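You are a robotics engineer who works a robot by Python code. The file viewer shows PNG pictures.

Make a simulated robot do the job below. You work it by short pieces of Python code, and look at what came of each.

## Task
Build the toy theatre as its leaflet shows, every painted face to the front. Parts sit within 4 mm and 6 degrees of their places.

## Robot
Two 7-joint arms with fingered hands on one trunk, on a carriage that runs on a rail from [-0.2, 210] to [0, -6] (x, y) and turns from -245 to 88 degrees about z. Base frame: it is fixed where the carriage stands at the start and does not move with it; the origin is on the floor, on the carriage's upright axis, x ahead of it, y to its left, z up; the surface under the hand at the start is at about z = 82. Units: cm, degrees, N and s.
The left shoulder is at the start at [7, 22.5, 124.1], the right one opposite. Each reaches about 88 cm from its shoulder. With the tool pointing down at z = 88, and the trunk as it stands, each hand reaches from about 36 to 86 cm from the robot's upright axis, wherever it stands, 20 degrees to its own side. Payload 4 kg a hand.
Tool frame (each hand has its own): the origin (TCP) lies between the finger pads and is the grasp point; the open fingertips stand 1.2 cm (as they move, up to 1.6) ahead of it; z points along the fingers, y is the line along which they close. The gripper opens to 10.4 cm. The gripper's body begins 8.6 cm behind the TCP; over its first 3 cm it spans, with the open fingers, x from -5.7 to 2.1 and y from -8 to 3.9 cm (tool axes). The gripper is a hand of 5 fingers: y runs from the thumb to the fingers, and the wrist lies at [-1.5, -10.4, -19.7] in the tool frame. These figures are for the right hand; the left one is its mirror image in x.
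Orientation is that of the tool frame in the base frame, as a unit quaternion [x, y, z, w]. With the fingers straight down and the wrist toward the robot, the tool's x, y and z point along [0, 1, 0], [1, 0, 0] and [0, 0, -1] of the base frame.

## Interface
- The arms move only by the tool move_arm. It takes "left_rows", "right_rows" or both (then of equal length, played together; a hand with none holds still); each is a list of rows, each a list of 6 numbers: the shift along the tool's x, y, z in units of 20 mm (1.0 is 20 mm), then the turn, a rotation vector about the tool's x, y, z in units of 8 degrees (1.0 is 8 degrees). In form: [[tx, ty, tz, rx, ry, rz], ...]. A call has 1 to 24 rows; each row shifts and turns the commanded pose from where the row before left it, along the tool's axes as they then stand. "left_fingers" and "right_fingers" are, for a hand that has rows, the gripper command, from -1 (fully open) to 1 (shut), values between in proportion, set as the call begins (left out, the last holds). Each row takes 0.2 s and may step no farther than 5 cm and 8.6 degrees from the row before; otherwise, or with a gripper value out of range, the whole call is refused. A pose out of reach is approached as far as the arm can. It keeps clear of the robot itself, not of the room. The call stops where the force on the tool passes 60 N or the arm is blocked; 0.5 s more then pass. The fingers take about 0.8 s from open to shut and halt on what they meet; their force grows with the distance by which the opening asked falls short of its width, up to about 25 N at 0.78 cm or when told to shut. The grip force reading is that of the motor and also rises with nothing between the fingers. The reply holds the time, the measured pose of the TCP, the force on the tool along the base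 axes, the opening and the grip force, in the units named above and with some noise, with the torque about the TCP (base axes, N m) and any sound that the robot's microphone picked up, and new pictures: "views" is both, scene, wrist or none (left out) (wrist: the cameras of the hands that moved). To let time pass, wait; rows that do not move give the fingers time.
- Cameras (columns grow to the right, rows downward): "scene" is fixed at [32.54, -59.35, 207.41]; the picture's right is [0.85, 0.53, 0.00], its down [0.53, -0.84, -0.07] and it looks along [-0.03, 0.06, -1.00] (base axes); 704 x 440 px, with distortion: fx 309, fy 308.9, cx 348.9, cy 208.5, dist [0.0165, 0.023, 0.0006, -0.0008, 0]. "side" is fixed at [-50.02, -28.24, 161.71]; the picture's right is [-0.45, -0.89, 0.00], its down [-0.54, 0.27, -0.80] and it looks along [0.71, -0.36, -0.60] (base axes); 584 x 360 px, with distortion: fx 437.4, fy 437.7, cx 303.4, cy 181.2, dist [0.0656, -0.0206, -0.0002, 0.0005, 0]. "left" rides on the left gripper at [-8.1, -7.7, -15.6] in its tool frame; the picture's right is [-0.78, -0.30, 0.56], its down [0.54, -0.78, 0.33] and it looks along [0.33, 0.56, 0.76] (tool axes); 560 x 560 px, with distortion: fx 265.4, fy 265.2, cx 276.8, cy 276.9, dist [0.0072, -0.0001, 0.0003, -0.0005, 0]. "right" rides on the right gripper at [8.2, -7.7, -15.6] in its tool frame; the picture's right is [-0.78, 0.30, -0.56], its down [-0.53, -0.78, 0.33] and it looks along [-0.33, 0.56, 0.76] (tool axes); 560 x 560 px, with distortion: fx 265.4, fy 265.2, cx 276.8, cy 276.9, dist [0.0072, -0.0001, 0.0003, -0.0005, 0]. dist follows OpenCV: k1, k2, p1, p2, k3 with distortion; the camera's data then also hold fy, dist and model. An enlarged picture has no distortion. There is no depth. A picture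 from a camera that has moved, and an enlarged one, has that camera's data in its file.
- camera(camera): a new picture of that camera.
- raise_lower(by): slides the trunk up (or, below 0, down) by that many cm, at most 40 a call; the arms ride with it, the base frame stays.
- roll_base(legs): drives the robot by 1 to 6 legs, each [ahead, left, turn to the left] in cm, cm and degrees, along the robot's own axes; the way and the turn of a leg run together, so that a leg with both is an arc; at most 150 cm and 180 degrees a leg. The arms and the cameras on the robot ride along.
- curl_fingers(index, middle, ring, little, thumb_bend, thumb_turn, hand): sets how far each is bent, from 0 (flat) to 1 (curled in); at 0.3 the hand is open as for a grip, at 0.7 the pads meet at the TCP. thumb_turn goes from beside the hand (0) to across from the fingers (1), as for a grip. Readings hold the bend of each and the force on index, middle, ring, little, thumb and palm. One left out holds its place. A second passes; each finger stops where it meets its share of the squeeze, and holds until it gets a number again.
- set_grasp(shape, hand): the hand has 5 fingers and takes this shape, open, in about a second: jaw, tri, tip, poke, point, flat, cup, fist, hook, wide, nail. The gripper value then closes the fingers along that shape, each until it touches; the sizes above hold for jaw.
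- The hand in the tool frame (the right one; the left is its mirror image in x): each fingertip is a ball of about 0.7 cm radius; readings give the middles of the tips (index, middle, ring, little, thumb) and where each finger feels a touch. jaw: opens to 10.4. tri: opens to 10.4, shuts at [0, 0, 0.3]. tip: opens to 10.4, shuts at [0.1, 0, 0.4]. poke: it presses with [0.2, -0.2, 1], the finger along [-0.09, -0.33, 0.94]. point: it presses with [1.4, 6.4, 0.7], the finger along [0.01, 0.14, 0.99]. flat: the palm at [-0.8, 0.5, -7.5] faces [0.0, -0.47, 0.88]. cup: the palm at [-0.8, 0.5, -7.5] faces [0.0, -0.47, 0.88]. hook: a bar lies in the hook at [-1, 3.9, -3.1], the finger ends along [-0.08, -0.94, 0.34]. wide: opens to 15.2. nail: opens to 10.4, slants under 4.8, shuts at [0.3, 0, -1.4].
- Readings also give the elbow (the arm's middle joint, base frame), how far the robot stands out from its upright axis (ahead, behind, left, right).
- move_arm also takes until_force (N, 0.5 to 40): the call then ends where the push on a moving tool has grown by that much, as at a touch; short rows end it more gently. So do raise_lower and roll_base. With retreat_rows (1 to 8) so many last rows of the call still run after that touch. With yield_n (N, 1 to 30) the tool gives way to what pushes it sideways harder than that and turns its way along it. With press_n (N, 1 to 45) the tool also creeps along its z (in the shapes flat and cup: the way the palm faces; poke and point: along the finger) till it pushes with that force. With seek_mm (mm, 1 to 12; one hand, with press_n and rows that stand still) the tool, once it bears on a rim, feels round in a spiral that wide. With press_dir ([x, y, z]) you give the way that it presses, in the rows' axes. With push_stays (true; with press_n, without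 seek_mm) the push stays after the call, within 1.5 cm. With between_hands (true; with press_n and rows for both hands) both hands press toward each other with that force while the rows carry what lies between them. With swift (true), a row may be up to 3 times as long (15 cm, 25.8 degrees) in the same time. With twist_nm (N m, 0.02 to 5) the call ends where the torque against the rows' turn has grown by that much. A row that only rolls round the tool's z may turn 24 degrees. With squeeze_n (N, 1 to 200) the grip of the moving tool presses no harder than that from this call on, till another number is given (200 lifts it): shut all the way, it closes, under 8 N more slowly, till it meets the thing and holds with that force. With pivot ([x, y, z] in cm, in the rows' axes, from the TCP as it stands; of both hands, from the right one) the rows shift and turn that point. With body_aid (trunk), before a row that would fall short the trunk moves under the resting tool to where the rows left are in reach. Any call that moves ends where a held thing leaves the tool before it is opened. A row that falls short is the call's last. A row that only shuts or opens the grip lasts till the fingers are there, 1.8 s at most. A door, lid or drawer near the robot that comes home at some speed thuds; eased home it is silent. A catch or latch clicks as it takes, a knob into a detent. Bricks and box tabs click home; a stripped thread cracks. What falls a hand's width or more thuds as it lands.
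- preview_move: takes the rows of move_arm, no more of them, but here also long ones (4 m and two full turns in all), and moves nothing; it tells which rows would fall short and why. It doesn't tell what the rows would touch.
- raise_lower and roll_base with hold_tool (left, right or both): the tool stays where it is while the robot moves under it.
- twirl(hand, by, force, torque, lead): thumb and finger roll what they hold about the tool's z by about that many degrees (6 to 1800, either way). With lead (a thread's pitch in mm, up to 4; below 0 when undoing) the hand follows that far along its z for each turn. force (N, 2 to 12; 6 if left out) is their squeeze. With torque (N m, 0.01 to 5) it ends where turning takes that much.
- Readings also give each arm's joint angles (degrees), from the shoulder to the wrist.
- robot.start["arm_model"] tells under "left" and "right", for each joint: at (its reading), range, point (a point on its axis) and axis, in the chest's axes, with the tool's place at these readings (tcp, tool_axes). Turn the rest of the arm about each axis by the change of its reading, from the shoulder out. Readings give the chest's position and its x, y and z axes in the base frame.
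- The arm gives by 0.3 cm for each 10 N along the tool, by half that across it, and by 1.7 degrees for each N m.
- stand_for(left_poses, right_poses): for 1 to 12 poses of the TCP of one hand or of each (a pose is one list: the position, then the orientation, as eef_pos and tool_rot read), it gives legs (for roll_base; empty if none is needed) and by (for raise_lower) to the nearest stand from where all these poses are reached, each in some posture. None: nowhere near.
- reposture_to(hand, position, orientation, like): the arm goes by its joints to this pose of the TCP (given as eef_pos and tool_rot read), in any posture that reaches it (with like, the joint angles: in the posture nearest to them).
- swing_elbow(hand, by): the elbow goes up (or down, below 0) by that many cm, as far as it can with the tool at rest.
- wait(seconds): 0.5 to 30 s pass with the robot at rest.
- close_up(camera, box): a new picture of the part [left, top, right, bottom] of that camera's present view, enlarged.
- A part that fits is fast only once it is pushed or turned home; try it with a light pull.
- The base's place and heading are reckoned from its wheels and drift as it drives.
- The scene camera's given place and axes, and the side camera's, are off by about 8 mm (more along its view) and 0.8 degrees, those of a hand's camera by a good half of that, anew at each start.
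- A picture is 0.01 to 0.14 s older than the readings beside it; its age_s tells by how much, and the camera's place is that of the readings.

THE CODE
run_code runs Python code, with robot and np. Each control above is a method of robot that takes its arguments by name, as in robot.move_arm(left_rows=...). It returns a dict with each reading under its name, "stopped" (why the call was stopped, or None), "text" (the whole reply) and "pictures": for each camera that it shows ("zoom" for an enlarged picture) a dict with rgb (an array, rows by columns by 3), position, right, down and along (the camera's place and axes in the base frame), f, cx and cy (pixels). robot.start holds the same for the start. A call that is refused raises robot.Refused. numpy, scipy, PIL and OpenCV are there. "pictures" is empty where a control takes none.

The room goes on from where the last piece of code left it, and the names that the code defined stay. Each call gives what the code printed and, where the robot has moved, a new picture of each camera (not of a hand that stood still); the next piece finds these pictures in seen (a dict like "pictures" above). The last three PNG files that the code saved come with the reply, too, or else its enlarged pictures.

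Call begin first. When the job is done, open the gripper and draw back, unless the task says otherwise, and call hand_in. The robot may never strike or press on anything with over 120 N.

Request:
begin()

```text
The code runs in /workdir/runs/start0.
clock: 0.0
left_eef_pos: [54.67, -6.83, 116.54]
left_tool_rot: [0.706, 0.708, 0.0, 0.0]
left_contact_force: [1.2, -0.6, 0.1]
left_moment: [0.0, -0.01, 0.03]
left_finger_gap: 10.36
left_finger_force: 0.0
left_shape: jaw
left_bend: [0.3, 0.3, 0.3, 0.3, 0.3, 0.97]
left_finger forces: [0.1, 0.0, 0.1, 0.0, 0.0, 0.0]
left_fingertips: [[-0.62, 5.82, 0.37], [1.07, 5.85, 0.41], [2.74, 5.95, -0.06], [4.27, 5.74, -1.87], [0.04, -5.89, 0.25]]
left_joint angles: [90.1, 6.5, -69.1, 93.6, 53.0, -105.1, 75.2]
left_elbow: [40.96, 24.61, 124.92]
right_eef_pos: [33.64, -50.34, 105.92]
right_tool_rot: [0.707, 0.707, 0.002, 0.0]
right_contact_force: [0.0, -0.6, 0.1]
right_moment: [-0.02, -0.03, -0.01]
right_finger_gap: 10.39
right_finger_force: 0.0
right_shape: jaw
right_bend: [0.3, 0.3, 0.3, 0.3, 0.3, 0.97]
right_finger forces: [0.1, 0.0, 0.1, 0.1, 0.0, 0.0]
right_fingertips: [[0.65, 5.79, 0.3], [-1.13, 5.95, 0.42], [-2.82, 5.92, 0.02], [-4.33, 5.71, -1.94], [0.02, -5.87, 0.2]]
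right_joint angles: [2.7, 146.5, -56.0, 126.0, 54.9, 15.0, 64.5]
right_elbow: [6.77, -42.44, 151.72]
trunk travel left (down, up): [-73.6, 20.4]
robot x, y, heading: [-0.17, 0.19, 0.0]
stands out: [62.4, 22.8, 232.0, 57.2]
chest position: [0.01, 0.02, 124.09]
chest axes: [[1.0, 0.0, 0.0], [0.0, 1.0, 0.0], [0.0, 0.0, 1.0]]
at 0 s; pictures: scene, right, left, side
```

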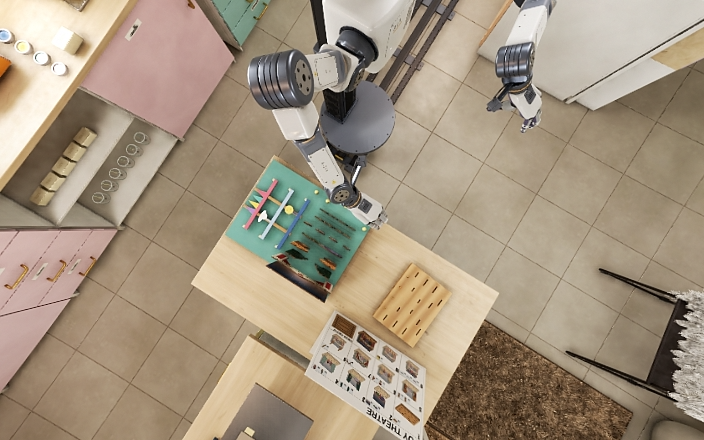

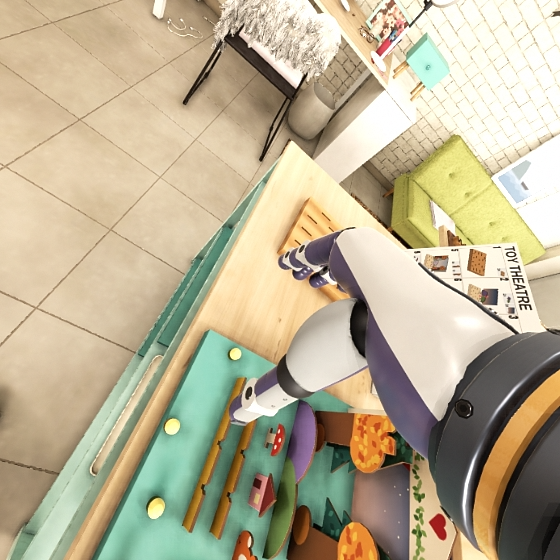

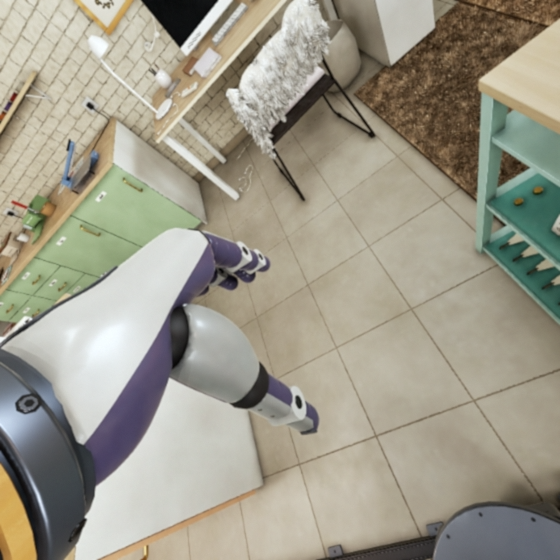

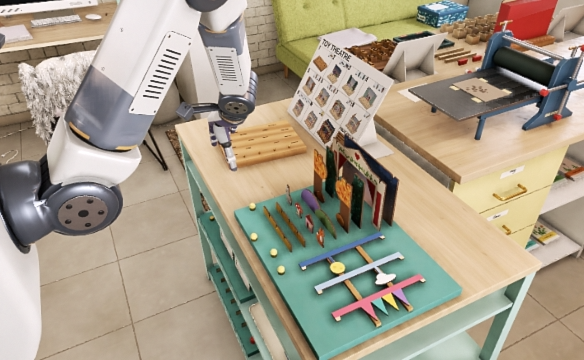

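```python
import time
print(robot.start.keys())
print(robot.start['arm_model'])
from PIL import Image
def save(p,name):
    Image.fromarray(np.asarray(p['rgb']).astype(np.uint8)).save(name)
r=robot.close_up(camera='side',box=[280,20,410,160]); save(r['pictures']['zoom'],'a.png'); print(r['text'])
r=robot.close_up(camera='scene',box=[295,305,435,440]); save(r['pictures']['zoom'],'b.png')
r=robot.close_up(camera='scene',box=[215,150,385,310]); save(r['pictures']['zoom'],'c.png')
print({k:(v if k!='rgb' else v.shape) for k,v in r['pictures']['zoom'].items()})
```

```text
dict_keys(['stopped', 'text', 'clock', 'left_eef_pos', 'left_tool_rot', 'left_contact_force', 'left_moment', 'left_finger_gap', 'left_finger_force', 'left_shape', 'left_bend', 'left_finger forces', 'left_fingertips', 'left_joint angles', 'left_elbow', 'right_eef_pos', 'right_tool_rot', 'right_contact_force', 'right_moment', 'right_finger_gap', 'right_finger_force', 'right_shape', 'right_bend', 'right_finger forces', 'right_fingertips', 'right_joint angles', 'right_elbow', 'trunk travel left (down, up)', 'robot x, y, heading', 'stands out', 'chest position', 'chest axes', 'pictures', 'arm_model'])
{'left': {'at': [90.12, 6.47, -69.08, 93.64, 53.03, -105.1, 75.23], 'range': [[-66.0, 170.0], [-23.0, 147.0], [-147.0, 147.0], [2.0, 144.0], [-164.0, 164.0], [-115.0, 115.0], [-172.0, 172.0]], 'point': [[7.0, 15.5, 0.0], [7.0, 22.5, 0.0], [17.13, 23.65, 0.02], [40.99, 24.47, 0.78], [43.41, 15.02, 4.48], [44.3, -5.29, 12.24], [47.61, -5.29, 7.84]], 'axis': [[0.0, -1.0, 0.0], [-0.002, 0.0, 1.0], [-0.9936, -0.1126, -0.002], [0.0421, -0.3548, -0.934], [-0.0412, 0.9334, -0.3564], [-0.7722, -0.2561, -0.5814], [-0.6014, -0.0006, 0.799]], 'slides': [False, False, False, False, False, False, False], 'tcp': [54.74, -6.78, -7.49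], 'tool_axes': [[-0.0012, 1.0, -0.0002], [1.0, 0.0012, -0.0005], [-0.0005, -0.0002, -1.0]]}, 'right': {'at': [2.75, 146.54, -56.02, 126.03, 54.95, 15.05, 64.49], 'range': [[-66.0, 170.0], [-23.0, 147.0], [-147.0, 147.0], [2.0, 144.0], [-164.0, 164.0], [-115.0, 115.0], [-172.0, 172.0]], 'point': [[7.0, -15.5, 0.0], [7.0, -22.5, 0.0], [6.59, -28.13, 8.5], [6.8, -42.63, 27.47], [12.46, -46.75, 19.73], [23.18, -51.86, 1.5], [26.49, -51.86, -2.89]], 'axis': [[0.0, -1.0, 0.0], [-0.9988, 0.0, -0.0479], [-0.04, -0.5514, 0.8333], [0.8135, 0.4662, 0.3476], [0.4927, -0.2351, -0.8379], [0.7201, -0.4304, 0.5442], [0.6026, -0.0007, -0.798]], 'slides': [False, False, False, False, False, False, False], 'tcp': [33.64, -50.38, -18.21], 'tool_axes': [[0.0002, 1.0, -0.0008], [1.0, -0.0002, 0.001], [0.001, -0.0008, -1.0]]}}
2.59 times; it has an f, cx and cy of its own
{'position': array([ 32.54, -59.35, 207.41]), 'right': array([0.8464, 0.5326, 0.    ]), 'down': array([ 0.5314, -0.8446, -0.0655]), 'along': array([-0.0349,  0.0554, -0.9979]), 'f': 854.2, 'cx': 486.1, 'cy': 161.7, 'age_s': 0.079, 'rgb': (442, 704, 3)}
at 0 s; pictures: a.png, b.png, c.png
```

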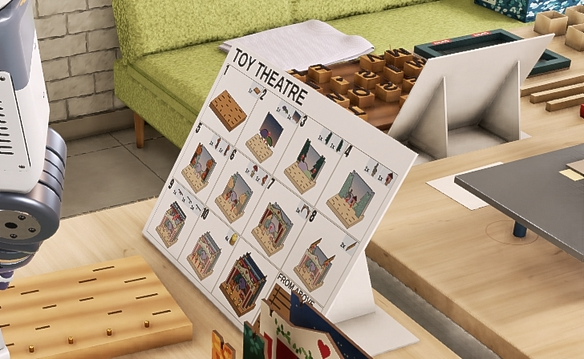

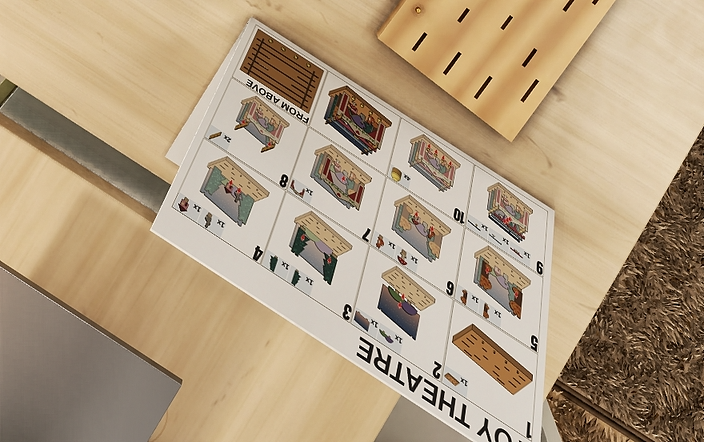

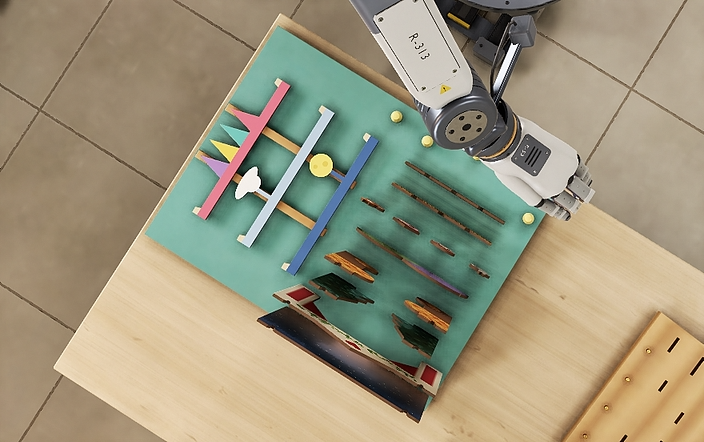

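```python
import cv2
def zoom(cam,box,name=None,rot=0,scale=1):
    r=robot.close_up(camera=cam,box=[int(b) for b in box]); p=r['pictures']['zoom']
    if name:
        im=Image.fromarray(np.asarray(p['rgb']).astype(np.uint8))
        if scale!=1: im=im.resize((int(im.width*scale),int(im.height*scale)),Image.LANCZOS)
        if rot: im=im.rotate(rot,expand=True,resample=Image.BICUBIC)
        im.save(name)
    return p
p=zoom('scene',[300,305,375,385],'a.png',rot=205,scale=1.5); print(p['f'],p['rgb'].shape)
p=zoom('scene',[355,340,435,440],'b.png',rot=205,scale=1.5); print(p['f'],p['rgb'].shape)
p=zoom('side',[285,30,400,150],'c.png',scale=2); print(p['f'],p['rgb'].shape)
```

```text
1731.9 (442, 704, 3)
1407.3 (442, 704, 3)
1321.9 (359, 584, 3)
at 0 s; pictures: a.png, b.png, c.png
```

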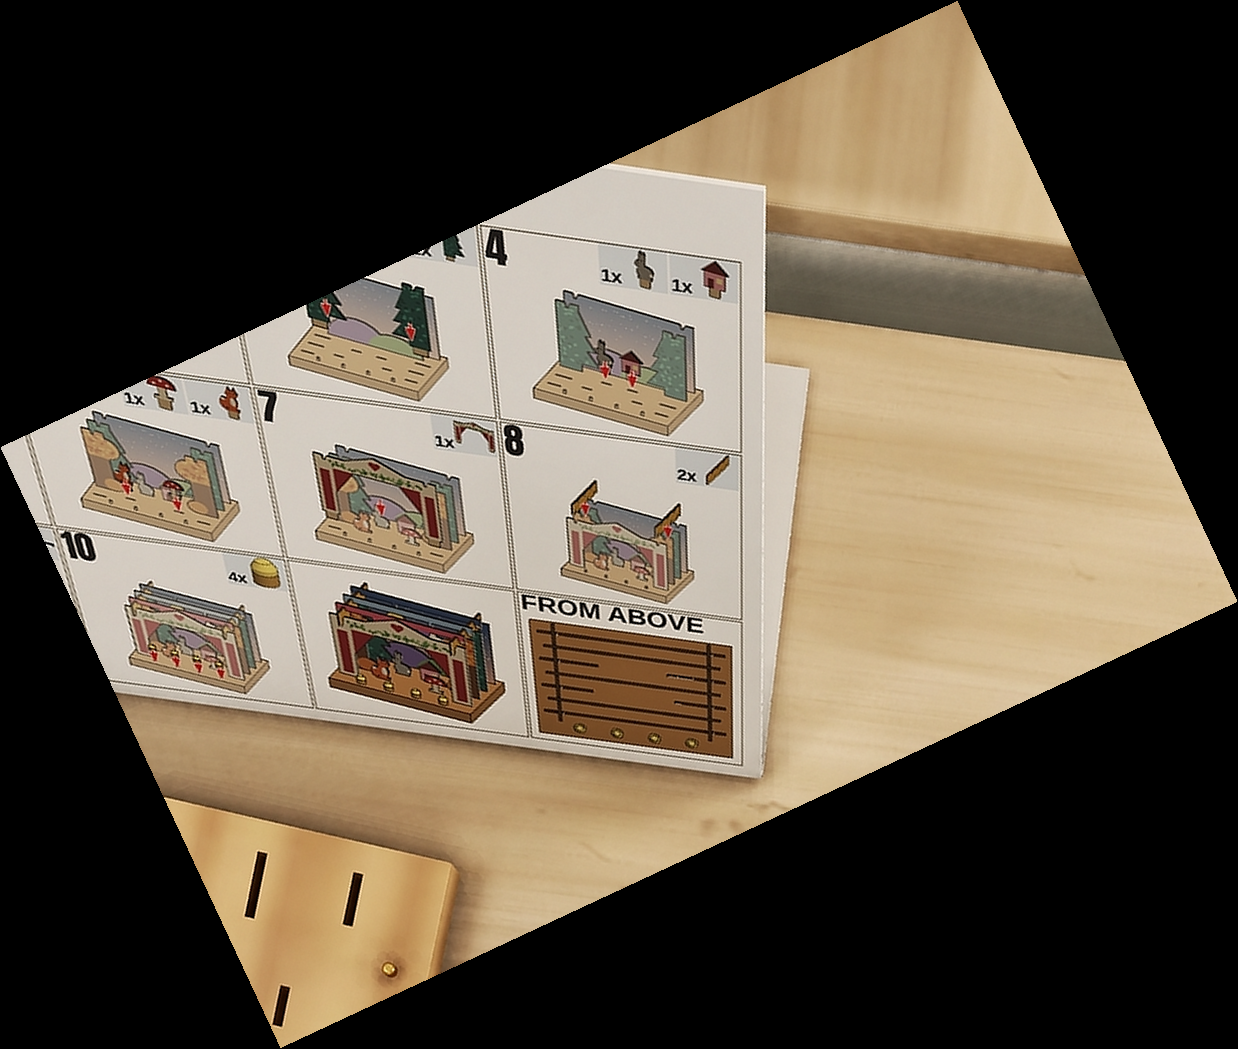

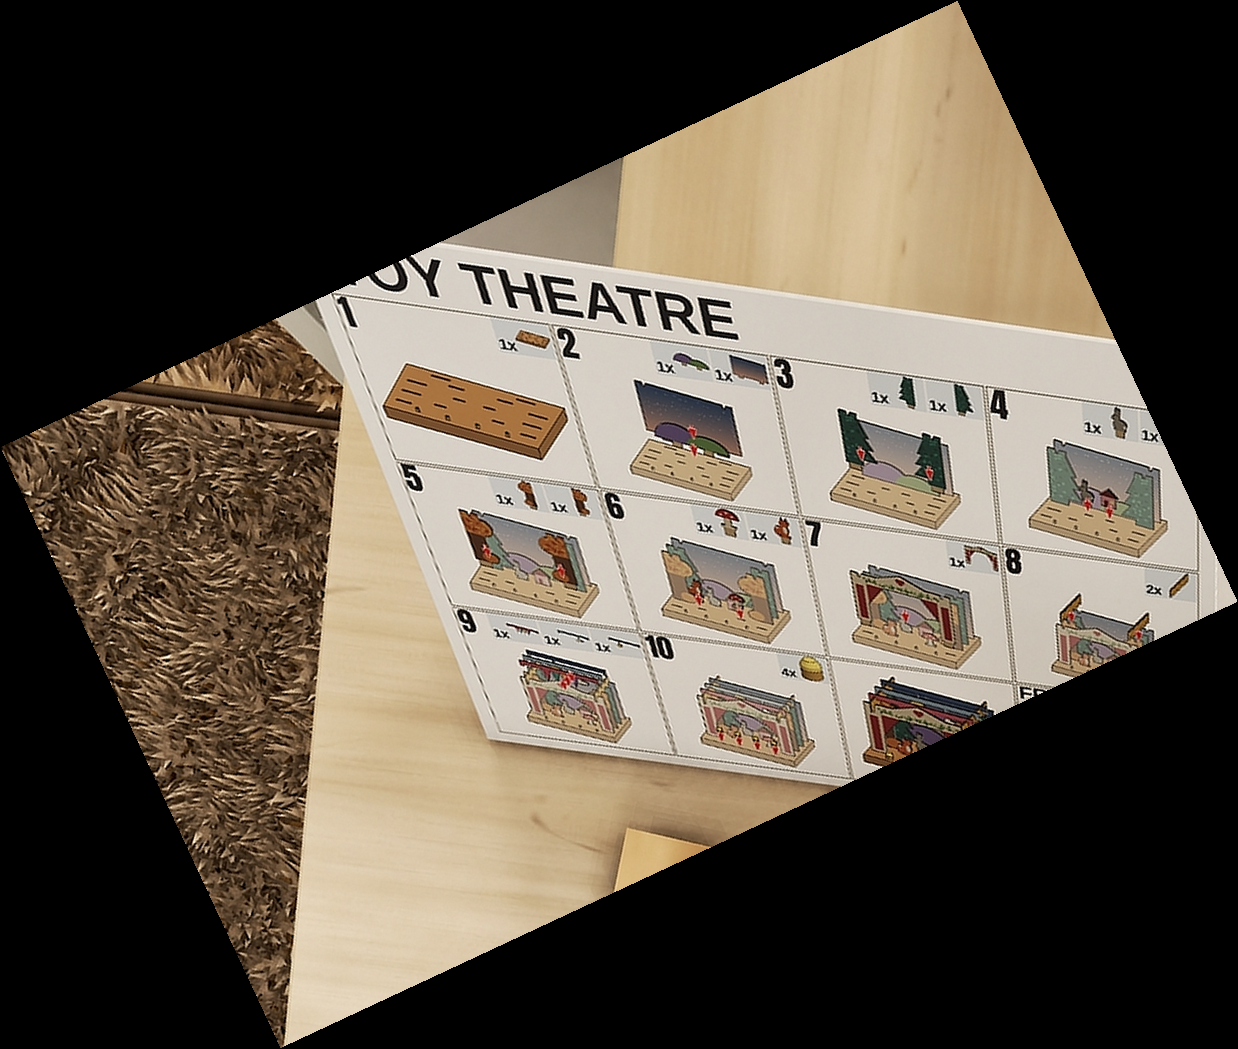

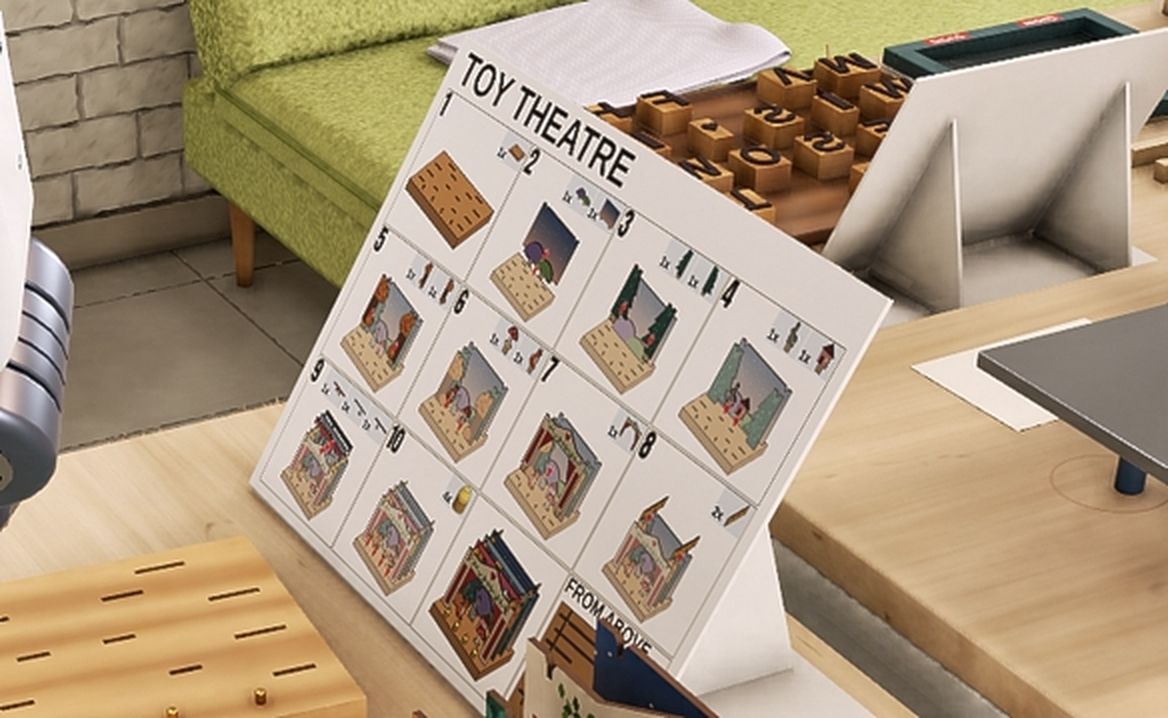

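```python
from scipy.spatial.transform import Rotation as Rot
np.set_printoptions(precision=2,suppress=True,linewidth=160)
print({k:(v if k!='rgb' else v.shape) for k,v in robot.start['pictures']['scene'].items()})
print({k:(v if k!='rgb' else v.shape) for k,v in robot.start['pictures']['right'].items()})
def camR(p): return np.array([p['right'],p['down'],p['along']],float)
def proj(p,X):
    X=np.atleast_2d(np.asarray(X,float)); c=(X-np.asarray(p['position']))@camR(p).T
    x=c[:,0]/c[:,2]; y=c[:,1]/c[:,2]
    d=p.get('dist')
    if d is not None:
        k1,k2,p1,p2,k3=d; r2=x*x+y*y; f=1+k1*r2+k2*r2*r2+k3*r2**3
        x,y=x*f+2*p1*x*y+p2*(r2+2*x*x), y*f+p1*(r2+2*y*y)+2*p2*x*y
    return np.stack([p['f']*x+p['cx'],p.get('fy',p['f'])*y+p['cy']],1)
def ray(p,uv):
    x=(uv[0]-p['cx'])/p['f']; y=(uv[1]-p['cy'])/p.get('fy',p['f'])
    d=p.get('dist')
    if d is not None:
        x,y=cv2.undistortPoints(np.array([[[x,y]]],float),np.eye(3),np.array(d,float))[0,0]
    v=np.array([x,y,1.0])@camR(p); return np.asarray(p['position'],float),v/np.linalg.norm(v)
def hit(p,uv,z=None,n=(0,0,1),o=None):
    c,v=ray(p,uv); n=np.asarray(n,float); o=np.array([0,0,z]) if o is None else np.asarray(o,float)
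    return c+v*((o-c)@n/(v@n))
def tri(obs):
    A=np.zeros((3,3)); b=np.zeros(3); rs=[ray(p,uv) for p,uv in obs]
    for c,v in rs:
        M=np.eye(3)-np.outer(v,v); A+=M; b+=M@c
    X=np.linalg.solve(A,b)
    return X,np.array([np.linalg.norm(np.cross(X-c,v)) for c,v in rs])
def rect(p,o,u,v,ur,vr,s=20,grid=None,name=None):
    # picture of plane o+a*u+b*v ; a grows right, b grows down
    o,u,v=[np.asarray(t,float) for t in (o,u,v)]
    a=ur[0]+(np.arange(int((ur[1]-ur[0])*s)))/s; b=vr[0]+(np.arange(int((vr[1]-vr[0])*s)))/s
    A,B=np.meshgrid(a,b); X=o+A.reshape(-1,1)*u+B.reshape(-1,1)*v
    uv=proj(p,X).astype(np.float32).reshape(A.shape+(2,))
    im=cv2.remap(np.asarray(p['rgb']).astype(np.uint8),uv[...,0],uv[...,1],cv2.INTER_CUBIC)
    im=np.ascontiguousarray(im)
    if grid:
        for t in np.arange(np.ceil(ur[0]/grid)*grid,ur[1],grid):
            x=int(round((t-ur[0])*s)); cv2.line(im,(x,0),(x,8),(255,0,0),1); cv2.putText(im,'%g'%t,(x+2,18),0,0.4,(255,0,0),1)
            for w in np.arange(np.ceil(vr[0]/grid)*grid,vr[1],grid):
                y=int(round((w-vr[0])*s)); cv2.circle(im,(x,y),1,(255,0,0),-1)
        for w in np.arange(np.ceil(vr[0]/grid)*grid,vr[1],grid):
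            y=int(round((w-vr[0])*s)); cv2.line(im,(0,y),(8,y),(255,0,0),1); cv2.putText(im,'%g'%w,(10,y+4),0,0.4,(255,0,0),1)
    if name: Image.fromarray(im).save(name)
    return im
p=zoom('scene',[180,140,510,440])
rect(p,[0,0,82],[1,0,0],[0,-1,0],(-30,100),(25,125),s=9,grid=10,name='a.png')
p=zoom('side',[220,120,480,360],'b.png',scale=2)
```

```text
{'position': array([ 32.54, -59.35, 207.41]), 'right': array([0.85, 0.53, 0.  ]), 'down': array([ 0.53, -0.84, -0.07]), 'along': array([-0.03,  0.06, -1.  ]), 'f': 309.0, 'cx': 348.9, 'cy': 208.5, 'fy': 308.9, 'dist': array([ 0.02,  0.02,  0.  , -0.  ,  0.  ]), 'model': 'radial', 'age_s': 0.079, 'rgb': (440, 704, 3)}
{'position': array([ 26.  , -42.08, 121.49]), 'right': array([ 0.3 , -0.78,  0.56]), 'down': array([-0.78, -0.53, -0.33]), 'along': array([ 0.56, -0.34, -0.76]), 'f': 265.4, 'cx': 276.8, 'cy': 276.9, 'fy': 265.2, 'dist': array([ 0.01, -0.  ,  0.  , -0.  ,  0.  ]), 'model': 'radial', 'age_s': 0.036, 'rgb': (560, 560, 3)}
at 0 s; pictures: a.png, b.png
```

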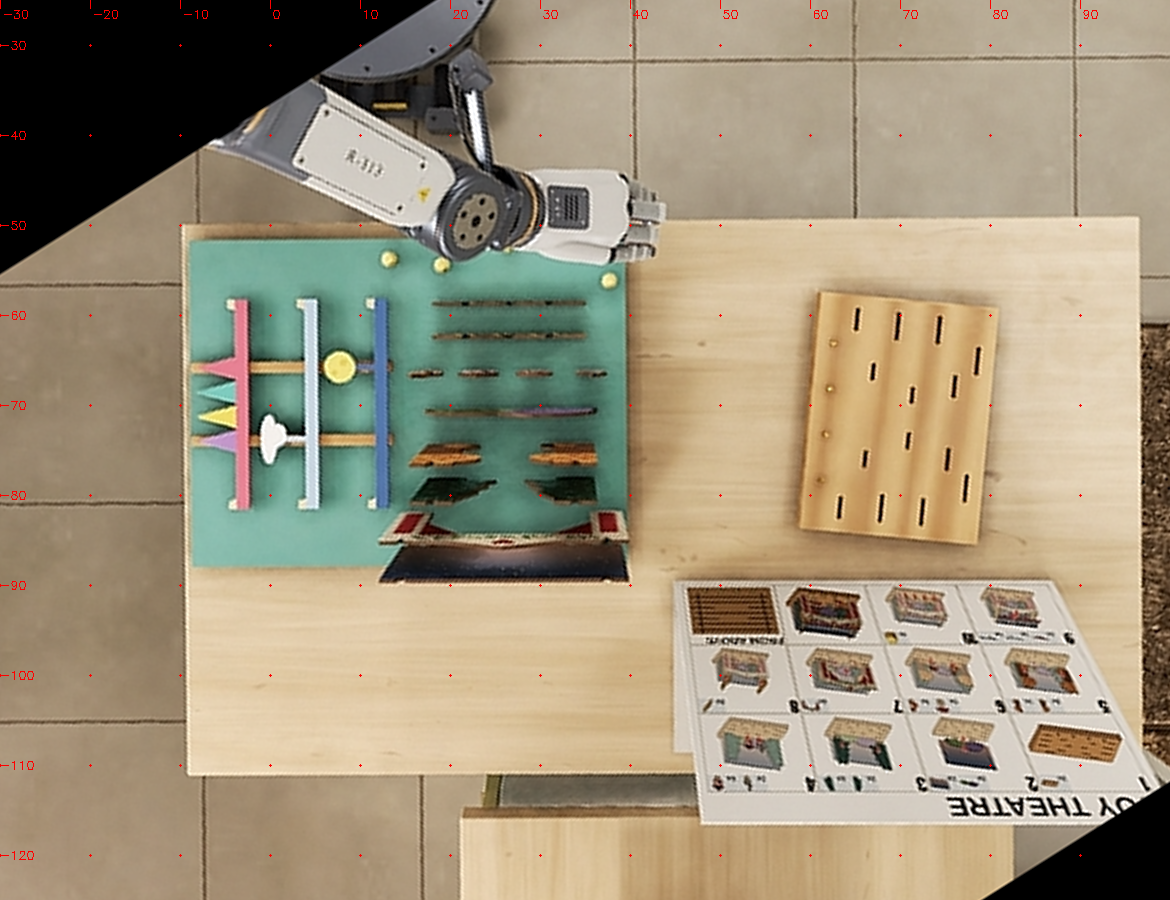

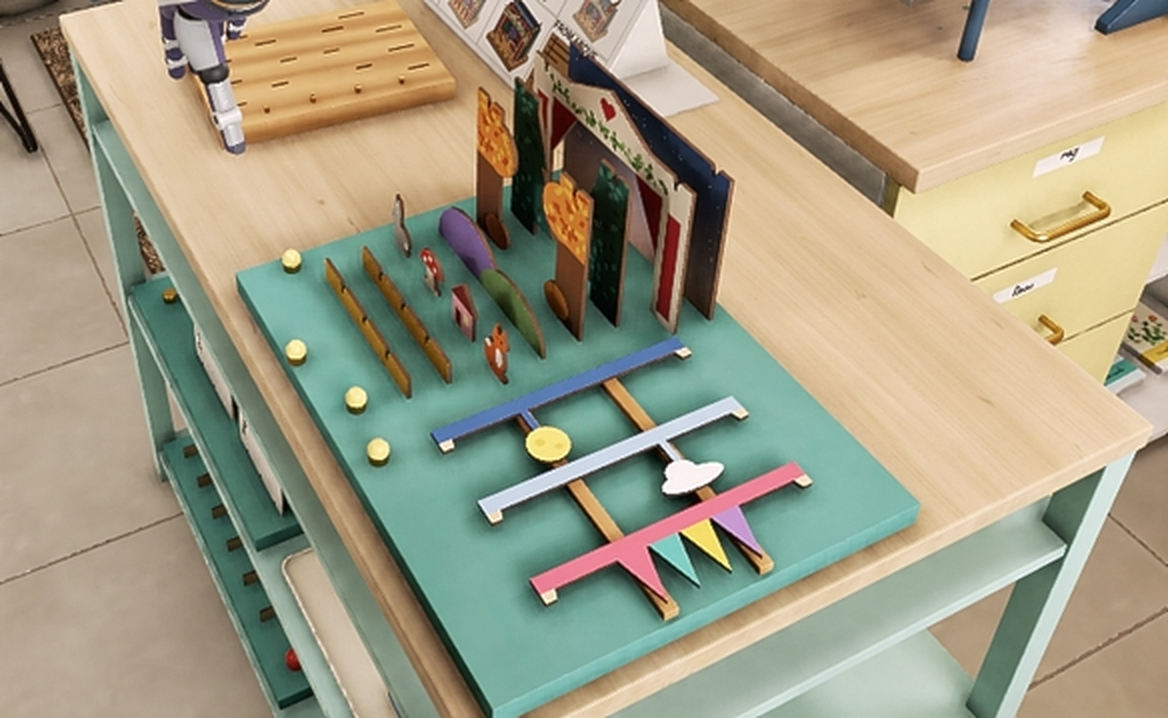

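```python
pa=zoom('scene',[355,255,470,355],'a.png',scale=1)
pb=zoom('side',[200,110,320,185],'b.png',scale=1)
pc=zoom('side',[260,165,365,265],'c.png',scale=2)
for k in ('left','right'): print(robot.start['pictures'][k]['position'])
```

```text
[ 47.1  -14.93 132.29]
[ 26.   -42.08 121.49]
at 0 s; pictures: a.png, b.png, c.png
```

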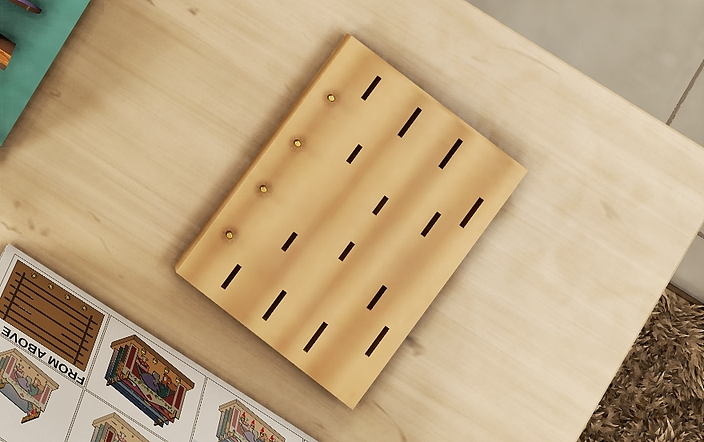

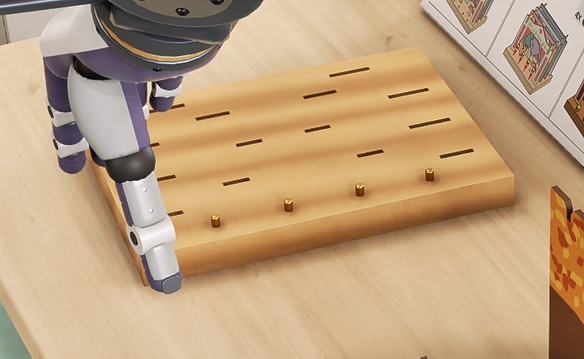

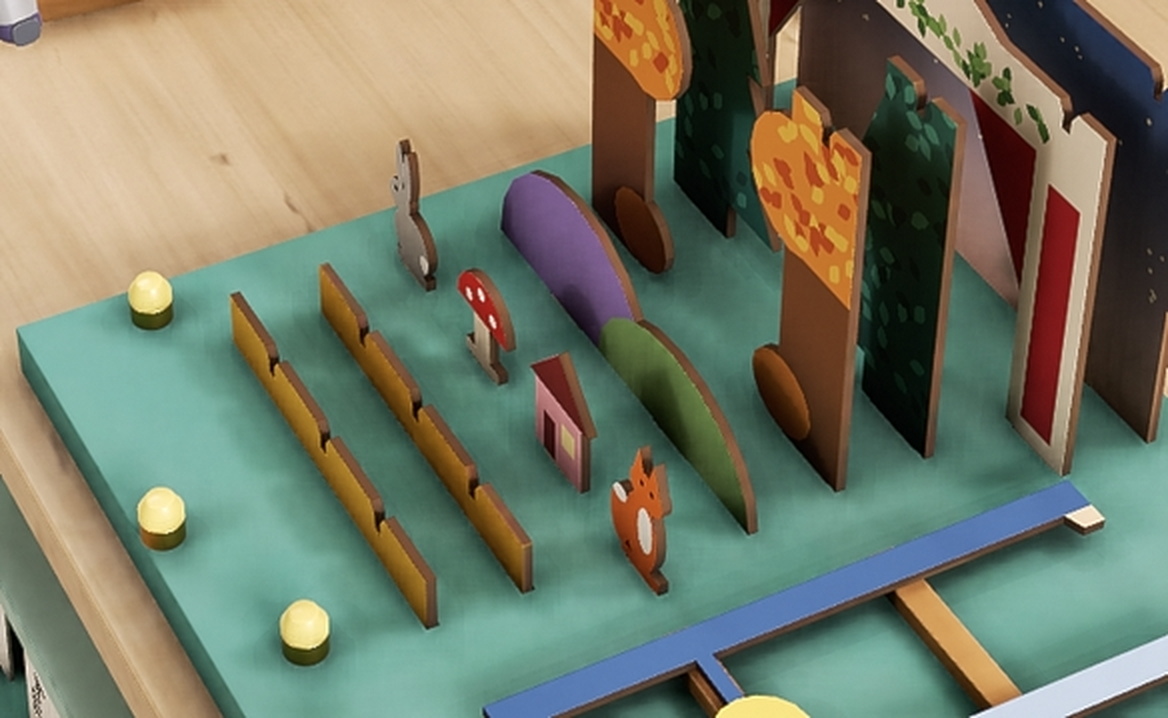

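```python
for a,b in [((230,234),(429,170)),((264,188),(360,185)),((298,143),(289,200)),((331.5,97),(215,217)),((231,276),(456,153.5)),((377,341),(349,72.5)),((274,305),(429,123)),((315,337),(408,93)),((354,410),(418,47))]:
    print(tri([(pa,a),(pb,b)]))
print(robot.start['text'])
def Rq(q): return Rot.from_quat(q).as_matrix()
def qR(R): return Rot.from_matrix(R).as_quat()
def Rdown(yaw):  # tool y pointing along yaw (deg)
    c,s=np.cos(np.radians(yaw)),np.sin(np.radians(yaw))
    y=np.array([c,s,0]); z=np.array([0,0,-1.]); return np.stack([np.cross(y,z),y,z],1)
def pose(p,R): return [float(t) for t in list(p)+list(qR(R))]
for hand in ('left','right'):
    for P,yaw in [((78,-72,100),-4),((78,-82,98),-4),((63,-72,100),-4),((25,-85,100),-90),((25,-60,88),-90)]:
        try:
            r=robot.stand_for(**{hand+'_poses':[pose(P,Rdown(yaw))]}); print(hand,P,r['text'])
        except Exception as e: print(hand,P,e)
```

```text
(array([ 60.49, -78.48,  84.57]), array([0.7, 0.7]))
(array([ 60.93, -73.52,  84.58]), array([0.71, 0.71]))
(array([ 61.43, -68.59,  84.56]), array([0.69, 0.69]))
(array([ 61.89, -63.55,  84.48]), array([0.64, 0.64]))
(array([ 62.66, -81.62,  83.79]), array([0.67, 0.67]))
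(array([ 76.5 , -79.56,  83.73]), array([0.68, 0.68]))
(array([ 67.19, -81.71,  83.8 ]), array([0.65, 0.65]))
(array([ 71.68, -82.15,  83.8 ]), array([0.67, 0.67]))
(array([ 77.89, -85.78,  83.58]), array([0.75, 0.75]))
clock: 0.0
left_eef_pos: [54.67, -6.83, 116.54]
left_tool_rot: [0.706, 0.708, 0.0, 0.0]
left_contact_force: [1.2, -0.6, 0.1]
left_moment: [0.0, -0.01, 0.03]
left_finger_gap: 10.36
left_finger_force: 0.0
left_shape: jaw
left_bend: [0.3, 0.3, 0.3, 0.3, 0.3, 0.97]
left_finger forces: [0.1, 0.0, 0.1, 0.0, 0.0, 0.0]
left_fingertips: [[-0.62, 5.82, 0.37], [1.07, 5.85, 0.41], [2.74, 5.95, -0.06], [4.27, 5.74, -1.87], [0.04, -5.89, 0.25]]
left_joint angles: [90.1, 6.5, -69.1, 93.6, 53.0, -105.1, 75.2]
left_elbow: [40.96, 24.61, 124.92]
right_eef_pos: [33.64, -50.34, 105.92]
right_tool_rot: [0.707, 0.707, 0.002, 0.0]
right_contact_force: [0.0, -0.6, 0.1]
right_moment: [-0.02, -0.03, -0.01]
right_finger_gap: 10.39
right_finger_force: 0.0
right_shape: jaw
right_bend: [0.3, 0.3, 0.3, 0.3, 0.3, 0.97]
right_finger forces: [0.1, 0.0, 0.1, 0.1, 0.0, 0.0]
right_fingertips: [[0.65, 5.79, 0.3], [-1.13, 5.95, 0.42], [-2.82, 5.92, 0.02], [-4.33, 5.71, -1.94], [0.02, -5.87, 0.2]]
right_joint angles: [2.7, 146.5, -56.0, 126.0, 54.9, 15.0, 64.5]
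right_elbow: [6.77, -42.44, 151.72]
trunk travel left (down, up): [-73.6, 20.4]
robot x, y, heading: [-0.17, 0.19, 0.0]
stands out: [62.4, 22.8, 232.0, 57.2]
chest position: [0.01, 0.02, 124.09]
chest axes: [[1.0, 0.0, 0.0], [0.0, 1.0, 0.0], [0.0, 0.0, 1.0]]
left (78, -72, 100) legs: None
by: None
left (78, -82, 98) legs: None
by: None
left (63, -72, 100) legs: None
by: None
left (25, -85, 100) legs: [[0.0, -6.06, 0.0], [0.0, 0.0, -90.0]]
by: 0.0
left (25, -60, 88) legs: [[0.0, -6.06, 0.0], [0.0, 0.0, -60.0]]
by: 0.0
right (78, -72, 100) legs: None
by: None
right (78, -82, 98) legs: None
by: None
right (63, -72, 100) legs: [[0.0, -6.06, 0.0], [0.0, 0.0, 15.0]]
by: 0.0
right (25, -85, 100) legs: [[0.0, -6.06, 0.0]]
by: 0.0
right (25, -60, 88) legs: []
by: 0.0
at 0 s; pictures: scene, side
```

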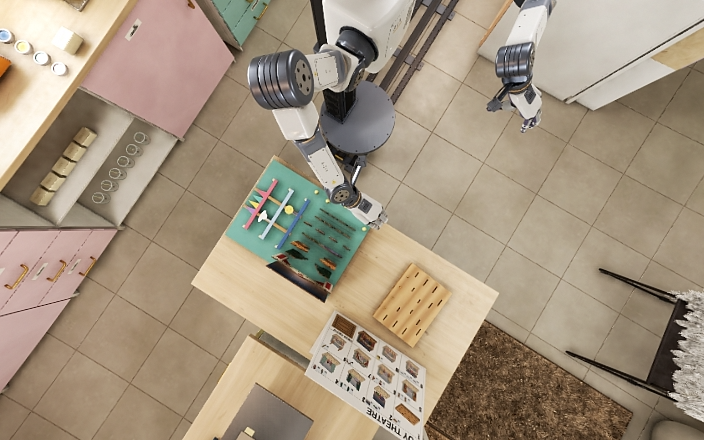

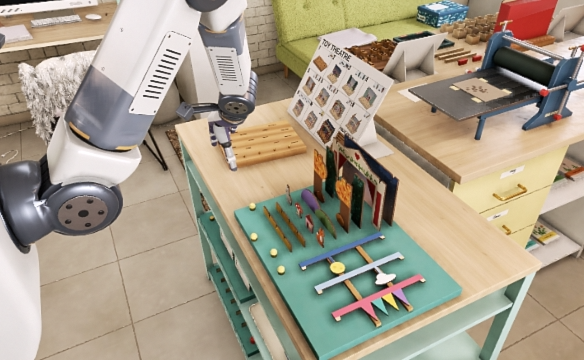

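```python
from scipy.optimize import least_squares
AM=robot.start['arm_model']
def fk(hand,q):
    m=AM[hand]; R=np.eye(3); t=np.zeros(3); pts=[]
    for i in range(7):
        a=np.array(m['axis'][i]); p=np.array(m['point'][i])
        pts.append(R@p+t)
        Ri=Rot.from_rotvec(a/np.linalg.norm(a)*np.radians(q[i]-m['at'][i])).as_matrix()
        t=R@(p-Ri@p)+t; R=R@Ri
    return R@np.array(m['tcp'])+t, R@np.array(m['tool_axes']).T, np.array(pts)
def Rz(d): return Rot.from_euler('z',d,degrees=True).as_matrix()
def Rx(d): return Rot.from_euler('x',d,degrees=True).as_matrix()
def Ry(d): return Rot.from_euler('y',d,degrees=True).as_matrix()
def ik(hand,P,R,heading,chest,q0=None,tries=6,margin=3):
    rg=np.array(AM[hand]['range']); Pl=Rz(-heading)@(np.array(P,float)-np.array(chest,float)); Rl=Rz(-heading)@R
    def f(q):
        p,r,_=fk(hand,q); return np.r_[p-Pl,20*Rot.from_matrix(r@Rl.T).as_rotvec()]
    best=None; rng=np.random.default_rng(0)
    for k in range(tries):
        s=np.clip(np.array(q0,float),rg[:,0]+margin+.1,rg[:,1]-margin-.1) if (k==0 and q0 is not None) else rng.uniform(rg[:,0]+margin,rg[:,1]-margin)
        r=least_squares(f,s,bounds=(rg[:,0]+margin,rg[:,1]-margin),max_nfev=60,x_scale=30)
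        if best is None or r.cost<best.cost: best=r
        if best.cost<1e-4: break
    return best.x,np.sqrt(2*best.cost)
p,R,pts=fk('right',AM['right']['at']); print(p,pts)
for h in ('left','right'):
    P=np.array(AM[h]['point']); print(np.linalg.norm(P[3]-P[1]),np.linalg.norm(P[5]-P[3]), (P[5]-AM[h]['tcp'])@np.array(AM[h]['tool_axes']).T)
t=time.time()
for P in [(77,-72,100),(72,-82,98),(71,-74,88),(62,-78,87)]:
  for lean in (0,20,35,50):
    R=Rdown(-4)@Ry(-lean)
    out=[]
    for hd in (30,15,0):
        q,e=ik('right',P,R,hd,(0,-6,P[2]+17),tries=2,q0=[0,90,-50,30,50,15,60]); out.append((hd,round(e,1),round(q[3])))
    print(P,lean,R[:,2],out)
print(time.time()-t)
```

```text
[ 33.64 -50.38 -18.21] [[  7.   -15.5    0.  ]
 [  7.   -22.5    0.  ]
 [  6.59 -28.13   8.5 ]
 [  6.8  -42.63  27.47]
 [ 12.46 -46.75  19.73]
 [ 23.18 -51.86   1.5 ]
 [ 26.49 -51.86  -2.89]]
34.055974512558 32.06158604935195 [  1.5  -10.45 -19.73]
34.056685099991746 32.06147532475697 [ -1.5  -10.44 -19.72]
(77, -72, 100) 0 [ 0.  0. -1.] [(30, np.float64(3.2), 7), (15, np.float64(3.7), 7), (0, np.float64(5.7), 7)]
(77, -72, 100) 20 [-0.02 -0.34 -0.94] [(30, np.float64(0.4), 5), (15, np.float64(1.0), 7), (0, np.float64(3.4), 7)]
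(77, -72, 100) 35 [-0.04 -0.57 -0.82] [(30, np.float64(0.0), 39), (15, np.float64(0.0), 27), (0, np.float64(1.9), 7)]
(77, -72, 100) 50 [-0.05 -0.76 -0.64] [(30, np.float64(0.0), 50), (15, np.float64(0.0), 40), (0, np.float64(0.8), 7)]
(72, -82, 98) 0 [ 0.  0. -1.] [(30, np.float64(6.2), 7), (15, np.float64(6.2), 7), (0, np.float64(7.6), 7)]
(72, -82, 98) 20 [-0.02 -0.34 -0.94] [(30, np.float64(2.9), 8), (15, np.float64(3.1), 7), (0, np.float64(4.8), 7)]
(72, -82, 98) 35 [-0.04 -0.57 -0.82] [(30, np.float64(0.4), 7), (15, np.float64(0.9), 7), (0, np.float64(2.9), 7)]
(72, -82, 98) 50 [-0.05 -0.76 -0.64] [(30, np.float64(0.0), 36), (15, np.float64(0.0), 29), (0, np.float64(1.3), 7)]
(71, -74, 88) 0 [ 0.  0. -1.] [(30, np.float64(1.4), 7), (15, np.float64(1.6), 7), (0, np.float64(3.2), 7)]
(71, -74, 88) 20 [-0.02 -0.34 -0.94] [(30, np.float64(0.0), 40), (15, np.float64(0.0), 35), (0, np.float64(0.5), 7)]
(71, -74, 88) 35 [-0.04 -0.57 -0.82] [(30, np.float64(0.0), 55), (15, np.float64(0.0), 51), (0, np.float64(0.0), 33)]
(71, -74, 88) 50 [-0.05 -0.76 -0.64] [(30, np.float64(0.0), 65), (15, np.float64(0.0), 60), (0, np.float64(0.0), 44)]
(62, -78, 87) 0 [ 0.  0. -1.] [(30, np.float64(0.1), 7), (15, np.float64(0.0), 20), (0, np.float64(0.7), 7)]
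(62, -78, 87) 20 [-0.02 -0.34 -0.94] [(30, np.float64(0.0), 53), (15, np.float64(0.0), 54), (0, np.float64(0.0), 45)]
(62, -78, 87) 35 [-0.04 -0.57 -0.82] [(30, np.float64(0.0), 67), (15, np.float64(0.0), 67), (0, np.float64(0.0), 58)]
(62, -78, 87) 50 [-0.05 -0.76 -0.64] [(30, np.float64(0.0), 77), (15, np.float64(0.0), 75), (0, np.float64(0.0), 67)]
10.694315433502197
at 0 s; pictures: none, as the robot has not moved
```

```python
S=dict(robot.start)
def upd(r):
    for k,v in r.items():
        if k not in('pictures',): S[k]=v
    return r
def cur(hand): return np.array(S[hand+'_eef_pos'],float),Rq(S[hand+'_tool_rot'])
def mkrows(p0,R0,p1,R1,step=2.5,ang=7.5,n=None):
    p1=np.asarray(p1,float); rv=Rot.from_matrix(R0.T@R1).as_rotvec()
    if n is None: n=int(max(1,np.ceil(np.linalg.norm(p1-p0)/step-1e-6),np.ceil(np.degrees(np.linalg.norm(rv))/ang-1e-6)))
    rows=[]; R=R0.copy(); d=(p1-p0)/n; dR=Rot.from_rotvec(rv/n).as_matrix()
    for i in range(n):
        rows.append([float(t) for t in list(R.T@d/2.0)+list(np.degrees(rv/n)/8.0)]); R=R@dR
    return rows
def status(hand):
    p,R=cur(hand)
    return '%s p=%s F=%s M=%s gap=%.2f ff=%.1f q=%s'%(hand,p,np.array(S[hand+'_contact_force']),np.array(S[hand+'_moment']),S[hand+'_finger_gap'],S[hand+'_finger_force'],np.round(S[hand+'_joint angles']))
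def mv(hand,rows,fingers=None,**kw):
    a={hand+'_rows':rows}
    if fingers is not None: a[hand+'_fingers']=float(fingers)
    r=upd(robot.move_arm(**a,**kw))
    if r['stopped']: print('STOPPED:',r['stopped'])
    return r
def goto(hand,p1=None,R1=None,step=2.5,ang=7.5,fingers=None,quiet=False,**kw):
    p0,R0=cur(hand)
    p1=p0 if p1 is None else np.asarray(p1,float); R1=R0 if R1 is None else R1
    rows=mkrows(p0,R0,p1,R1,step,ang)
    for i in range(0,len(rows),24):
        r=mv(hand,rows[i:i+24],fingers,**kw)
        if r['stopped']: break
    p,R=cur(hand); e=np.linalg.norm(p-p1); ea=np.degrees(Rot.from_matrix(R.T@R1).magnitude())
    if not quiet or e>0.3 or ea>1.5: print(status(hand),'err %.2f cm %.1f deg'%(e,ea))
    return r
def prev(hand,p1,R1,p0=None):
    p0,R0=cur(hand); rows=mkrows(p0,R0,p1,R1,n=12)
    return robot.preview_move(**{hand+'_rows':rows})['text']
r=upd(robot.roll_base(legs=[[0,-6,0],[0,0,-20]])); print(r['text'])
```

```text
clock: 2.3
left_eef_pos: [49.21, -30.97, 116.73]
left_tool_rot: [0.819, 0.574, 0.0, 0.001]
left_contact_force: [-0.6, 0.0, -0.2]
left_moment: [0.01, 0.01, 0.01]
left_finger_gap: 10.36
left_finger_force: 0.1
left_shape: jaw
left_bend: [0.3, 0.3, 0.3, 0.3, 0.3, 0.97]
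left_finger forces: [0.1, 0.0, 0.0, 0.0, 0.0, 0.0]
left_fingertips: [[-0.62, 5.82, 0.37], [1.07, 5.85, 0.41], [2.74, 5.95, -0.06], [4.27, 5.74, -1.87], [0.04, -5.89, 0.25]]
left_joint angles: [90.1, 6.5, -69.1, 93.6, 53.0, -105.1, 75.2]
left_elbow: [46.91, 2.9, 124.91]
right_eef_pos: [14.4, -64.8, 106.03]
right_tool_rot: [0.819, 0.574, 0.001, 0.0]
right_contact_force: [0.0, 0.1, 0.3]
right_moment: [-0.01, 0.0, -0.02]
right_finger_gap: 10.38
right_finger_force: 0.0
right_shape: jaw
right_bend: [0.3, 0.3, 0.3, 0.3, 0.3, 0.97]
right_finger forces: [0.0, 0.0, 0.1, 0.0, 0.0, 0.0]
right_fingertips: [[0.65, 5.79, 0.3], [-1.13, 5.95, 0.42], [-2.82, 5.92, 0.02], [-4.33, 5.71, -1.94], [0.02, -5.87, 0.2]]
right_joint angles: [2.8, 146.5, -56.0, 126.0, 54.9, 15.1, 64.5]
right_elbow: [-8.18, -48.54, 151.49]
trunk travel left (down, up): [-73.6, 20.4]
robot x, y, heading: [0.06, -6.19, -19.9]
stands out: [62.4, 93.5, 227.8, 57.0]
chest position: [0.04, -5.75, 124.06]
chest axes: [[0.9396, -0.3423, -0.0001], [0.3423, 0.9396, -0.0013], [0.0005, 0.0012, 1.0]]
at 2 s; pictures: scene, right, left, side
```

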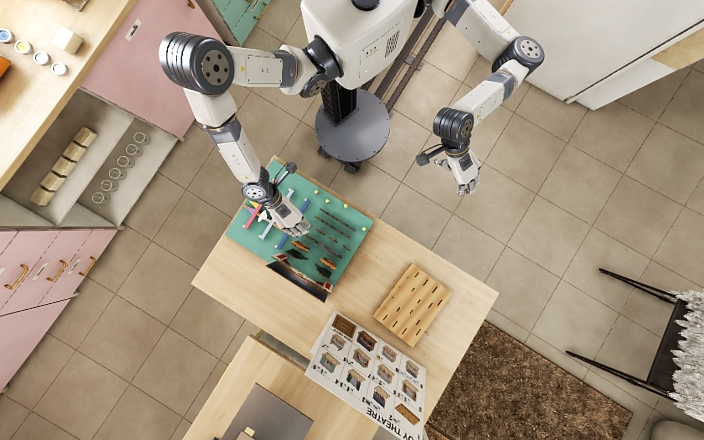

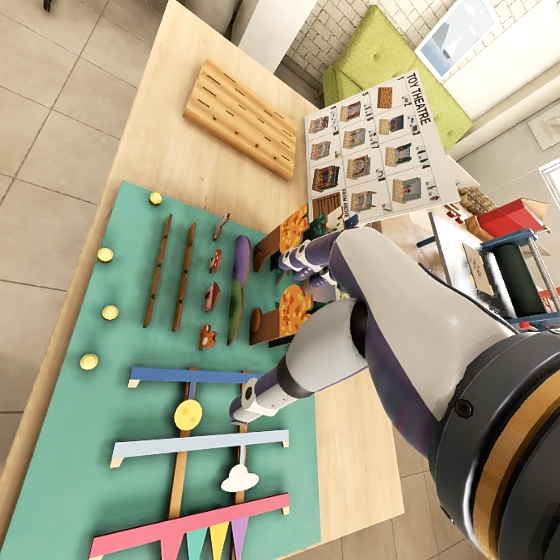

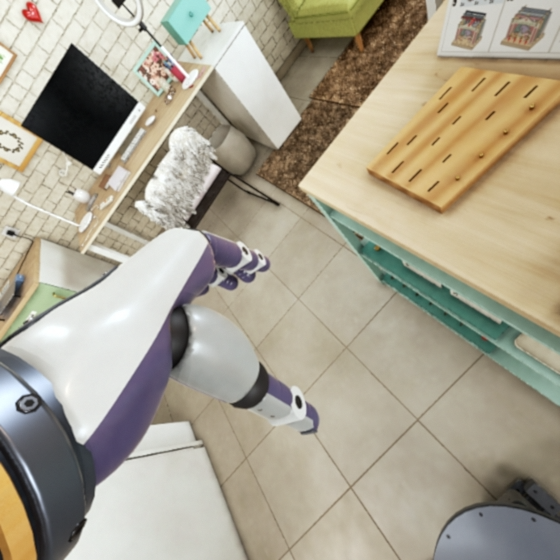

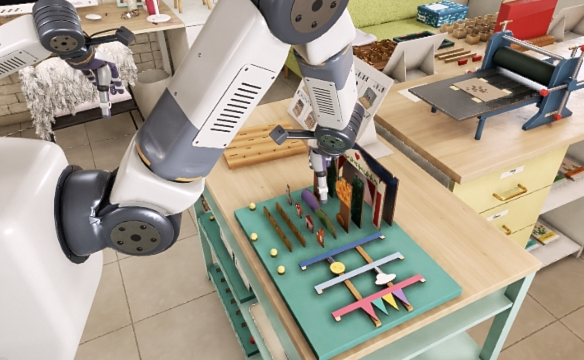

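```python
goto('right',[20,-64,114],Rdown(-20))
print(prev('right',[52,-68,112],Rdown(-40)))
goto('right',[52,-68,112],Rdown(-40))
```

```text
right p=[ 19.98 -63.91 113.95] F=[0.1 0.  0.5] M=[-0.02  0.02  0.04] gap=10.38 ff=0.0 q=[ 12. 147. -41. 122. -19.  18. 148.] err 0.10 cm 0.2 deg
right hand would fall short: row 4, 5, 6, 7, 8, 9, 10, 11, 12 (row 4: joint 2, 7 at its end (1 is at the shoulder); short by 1.0 cm and 1.0 degrees; another posture of the arm reaches the last pose; with body_aid the robot looks for a place from which the rows are in reach)
right fingertips at the last pose, as now bent (base frame): [[56.8, -71.3, 111.6], [55.8, -72.7, 111.5], [54.7, -74.0, 111.9], [53.6, -75.0, 113.8], [47.5, -64.2, 111.7]]
right p=[ 28.73 -65.13 113.31] F=[0.9 0.5 0.7] M=[-0.01  0.01 -0.03] gap=10.38 ff=0.1 q=[ -5. 147. -25. 114. -29.  14. 172.] err 23.48 cm 14.7 deg
at 5 s; pictures: scene, right, side
```

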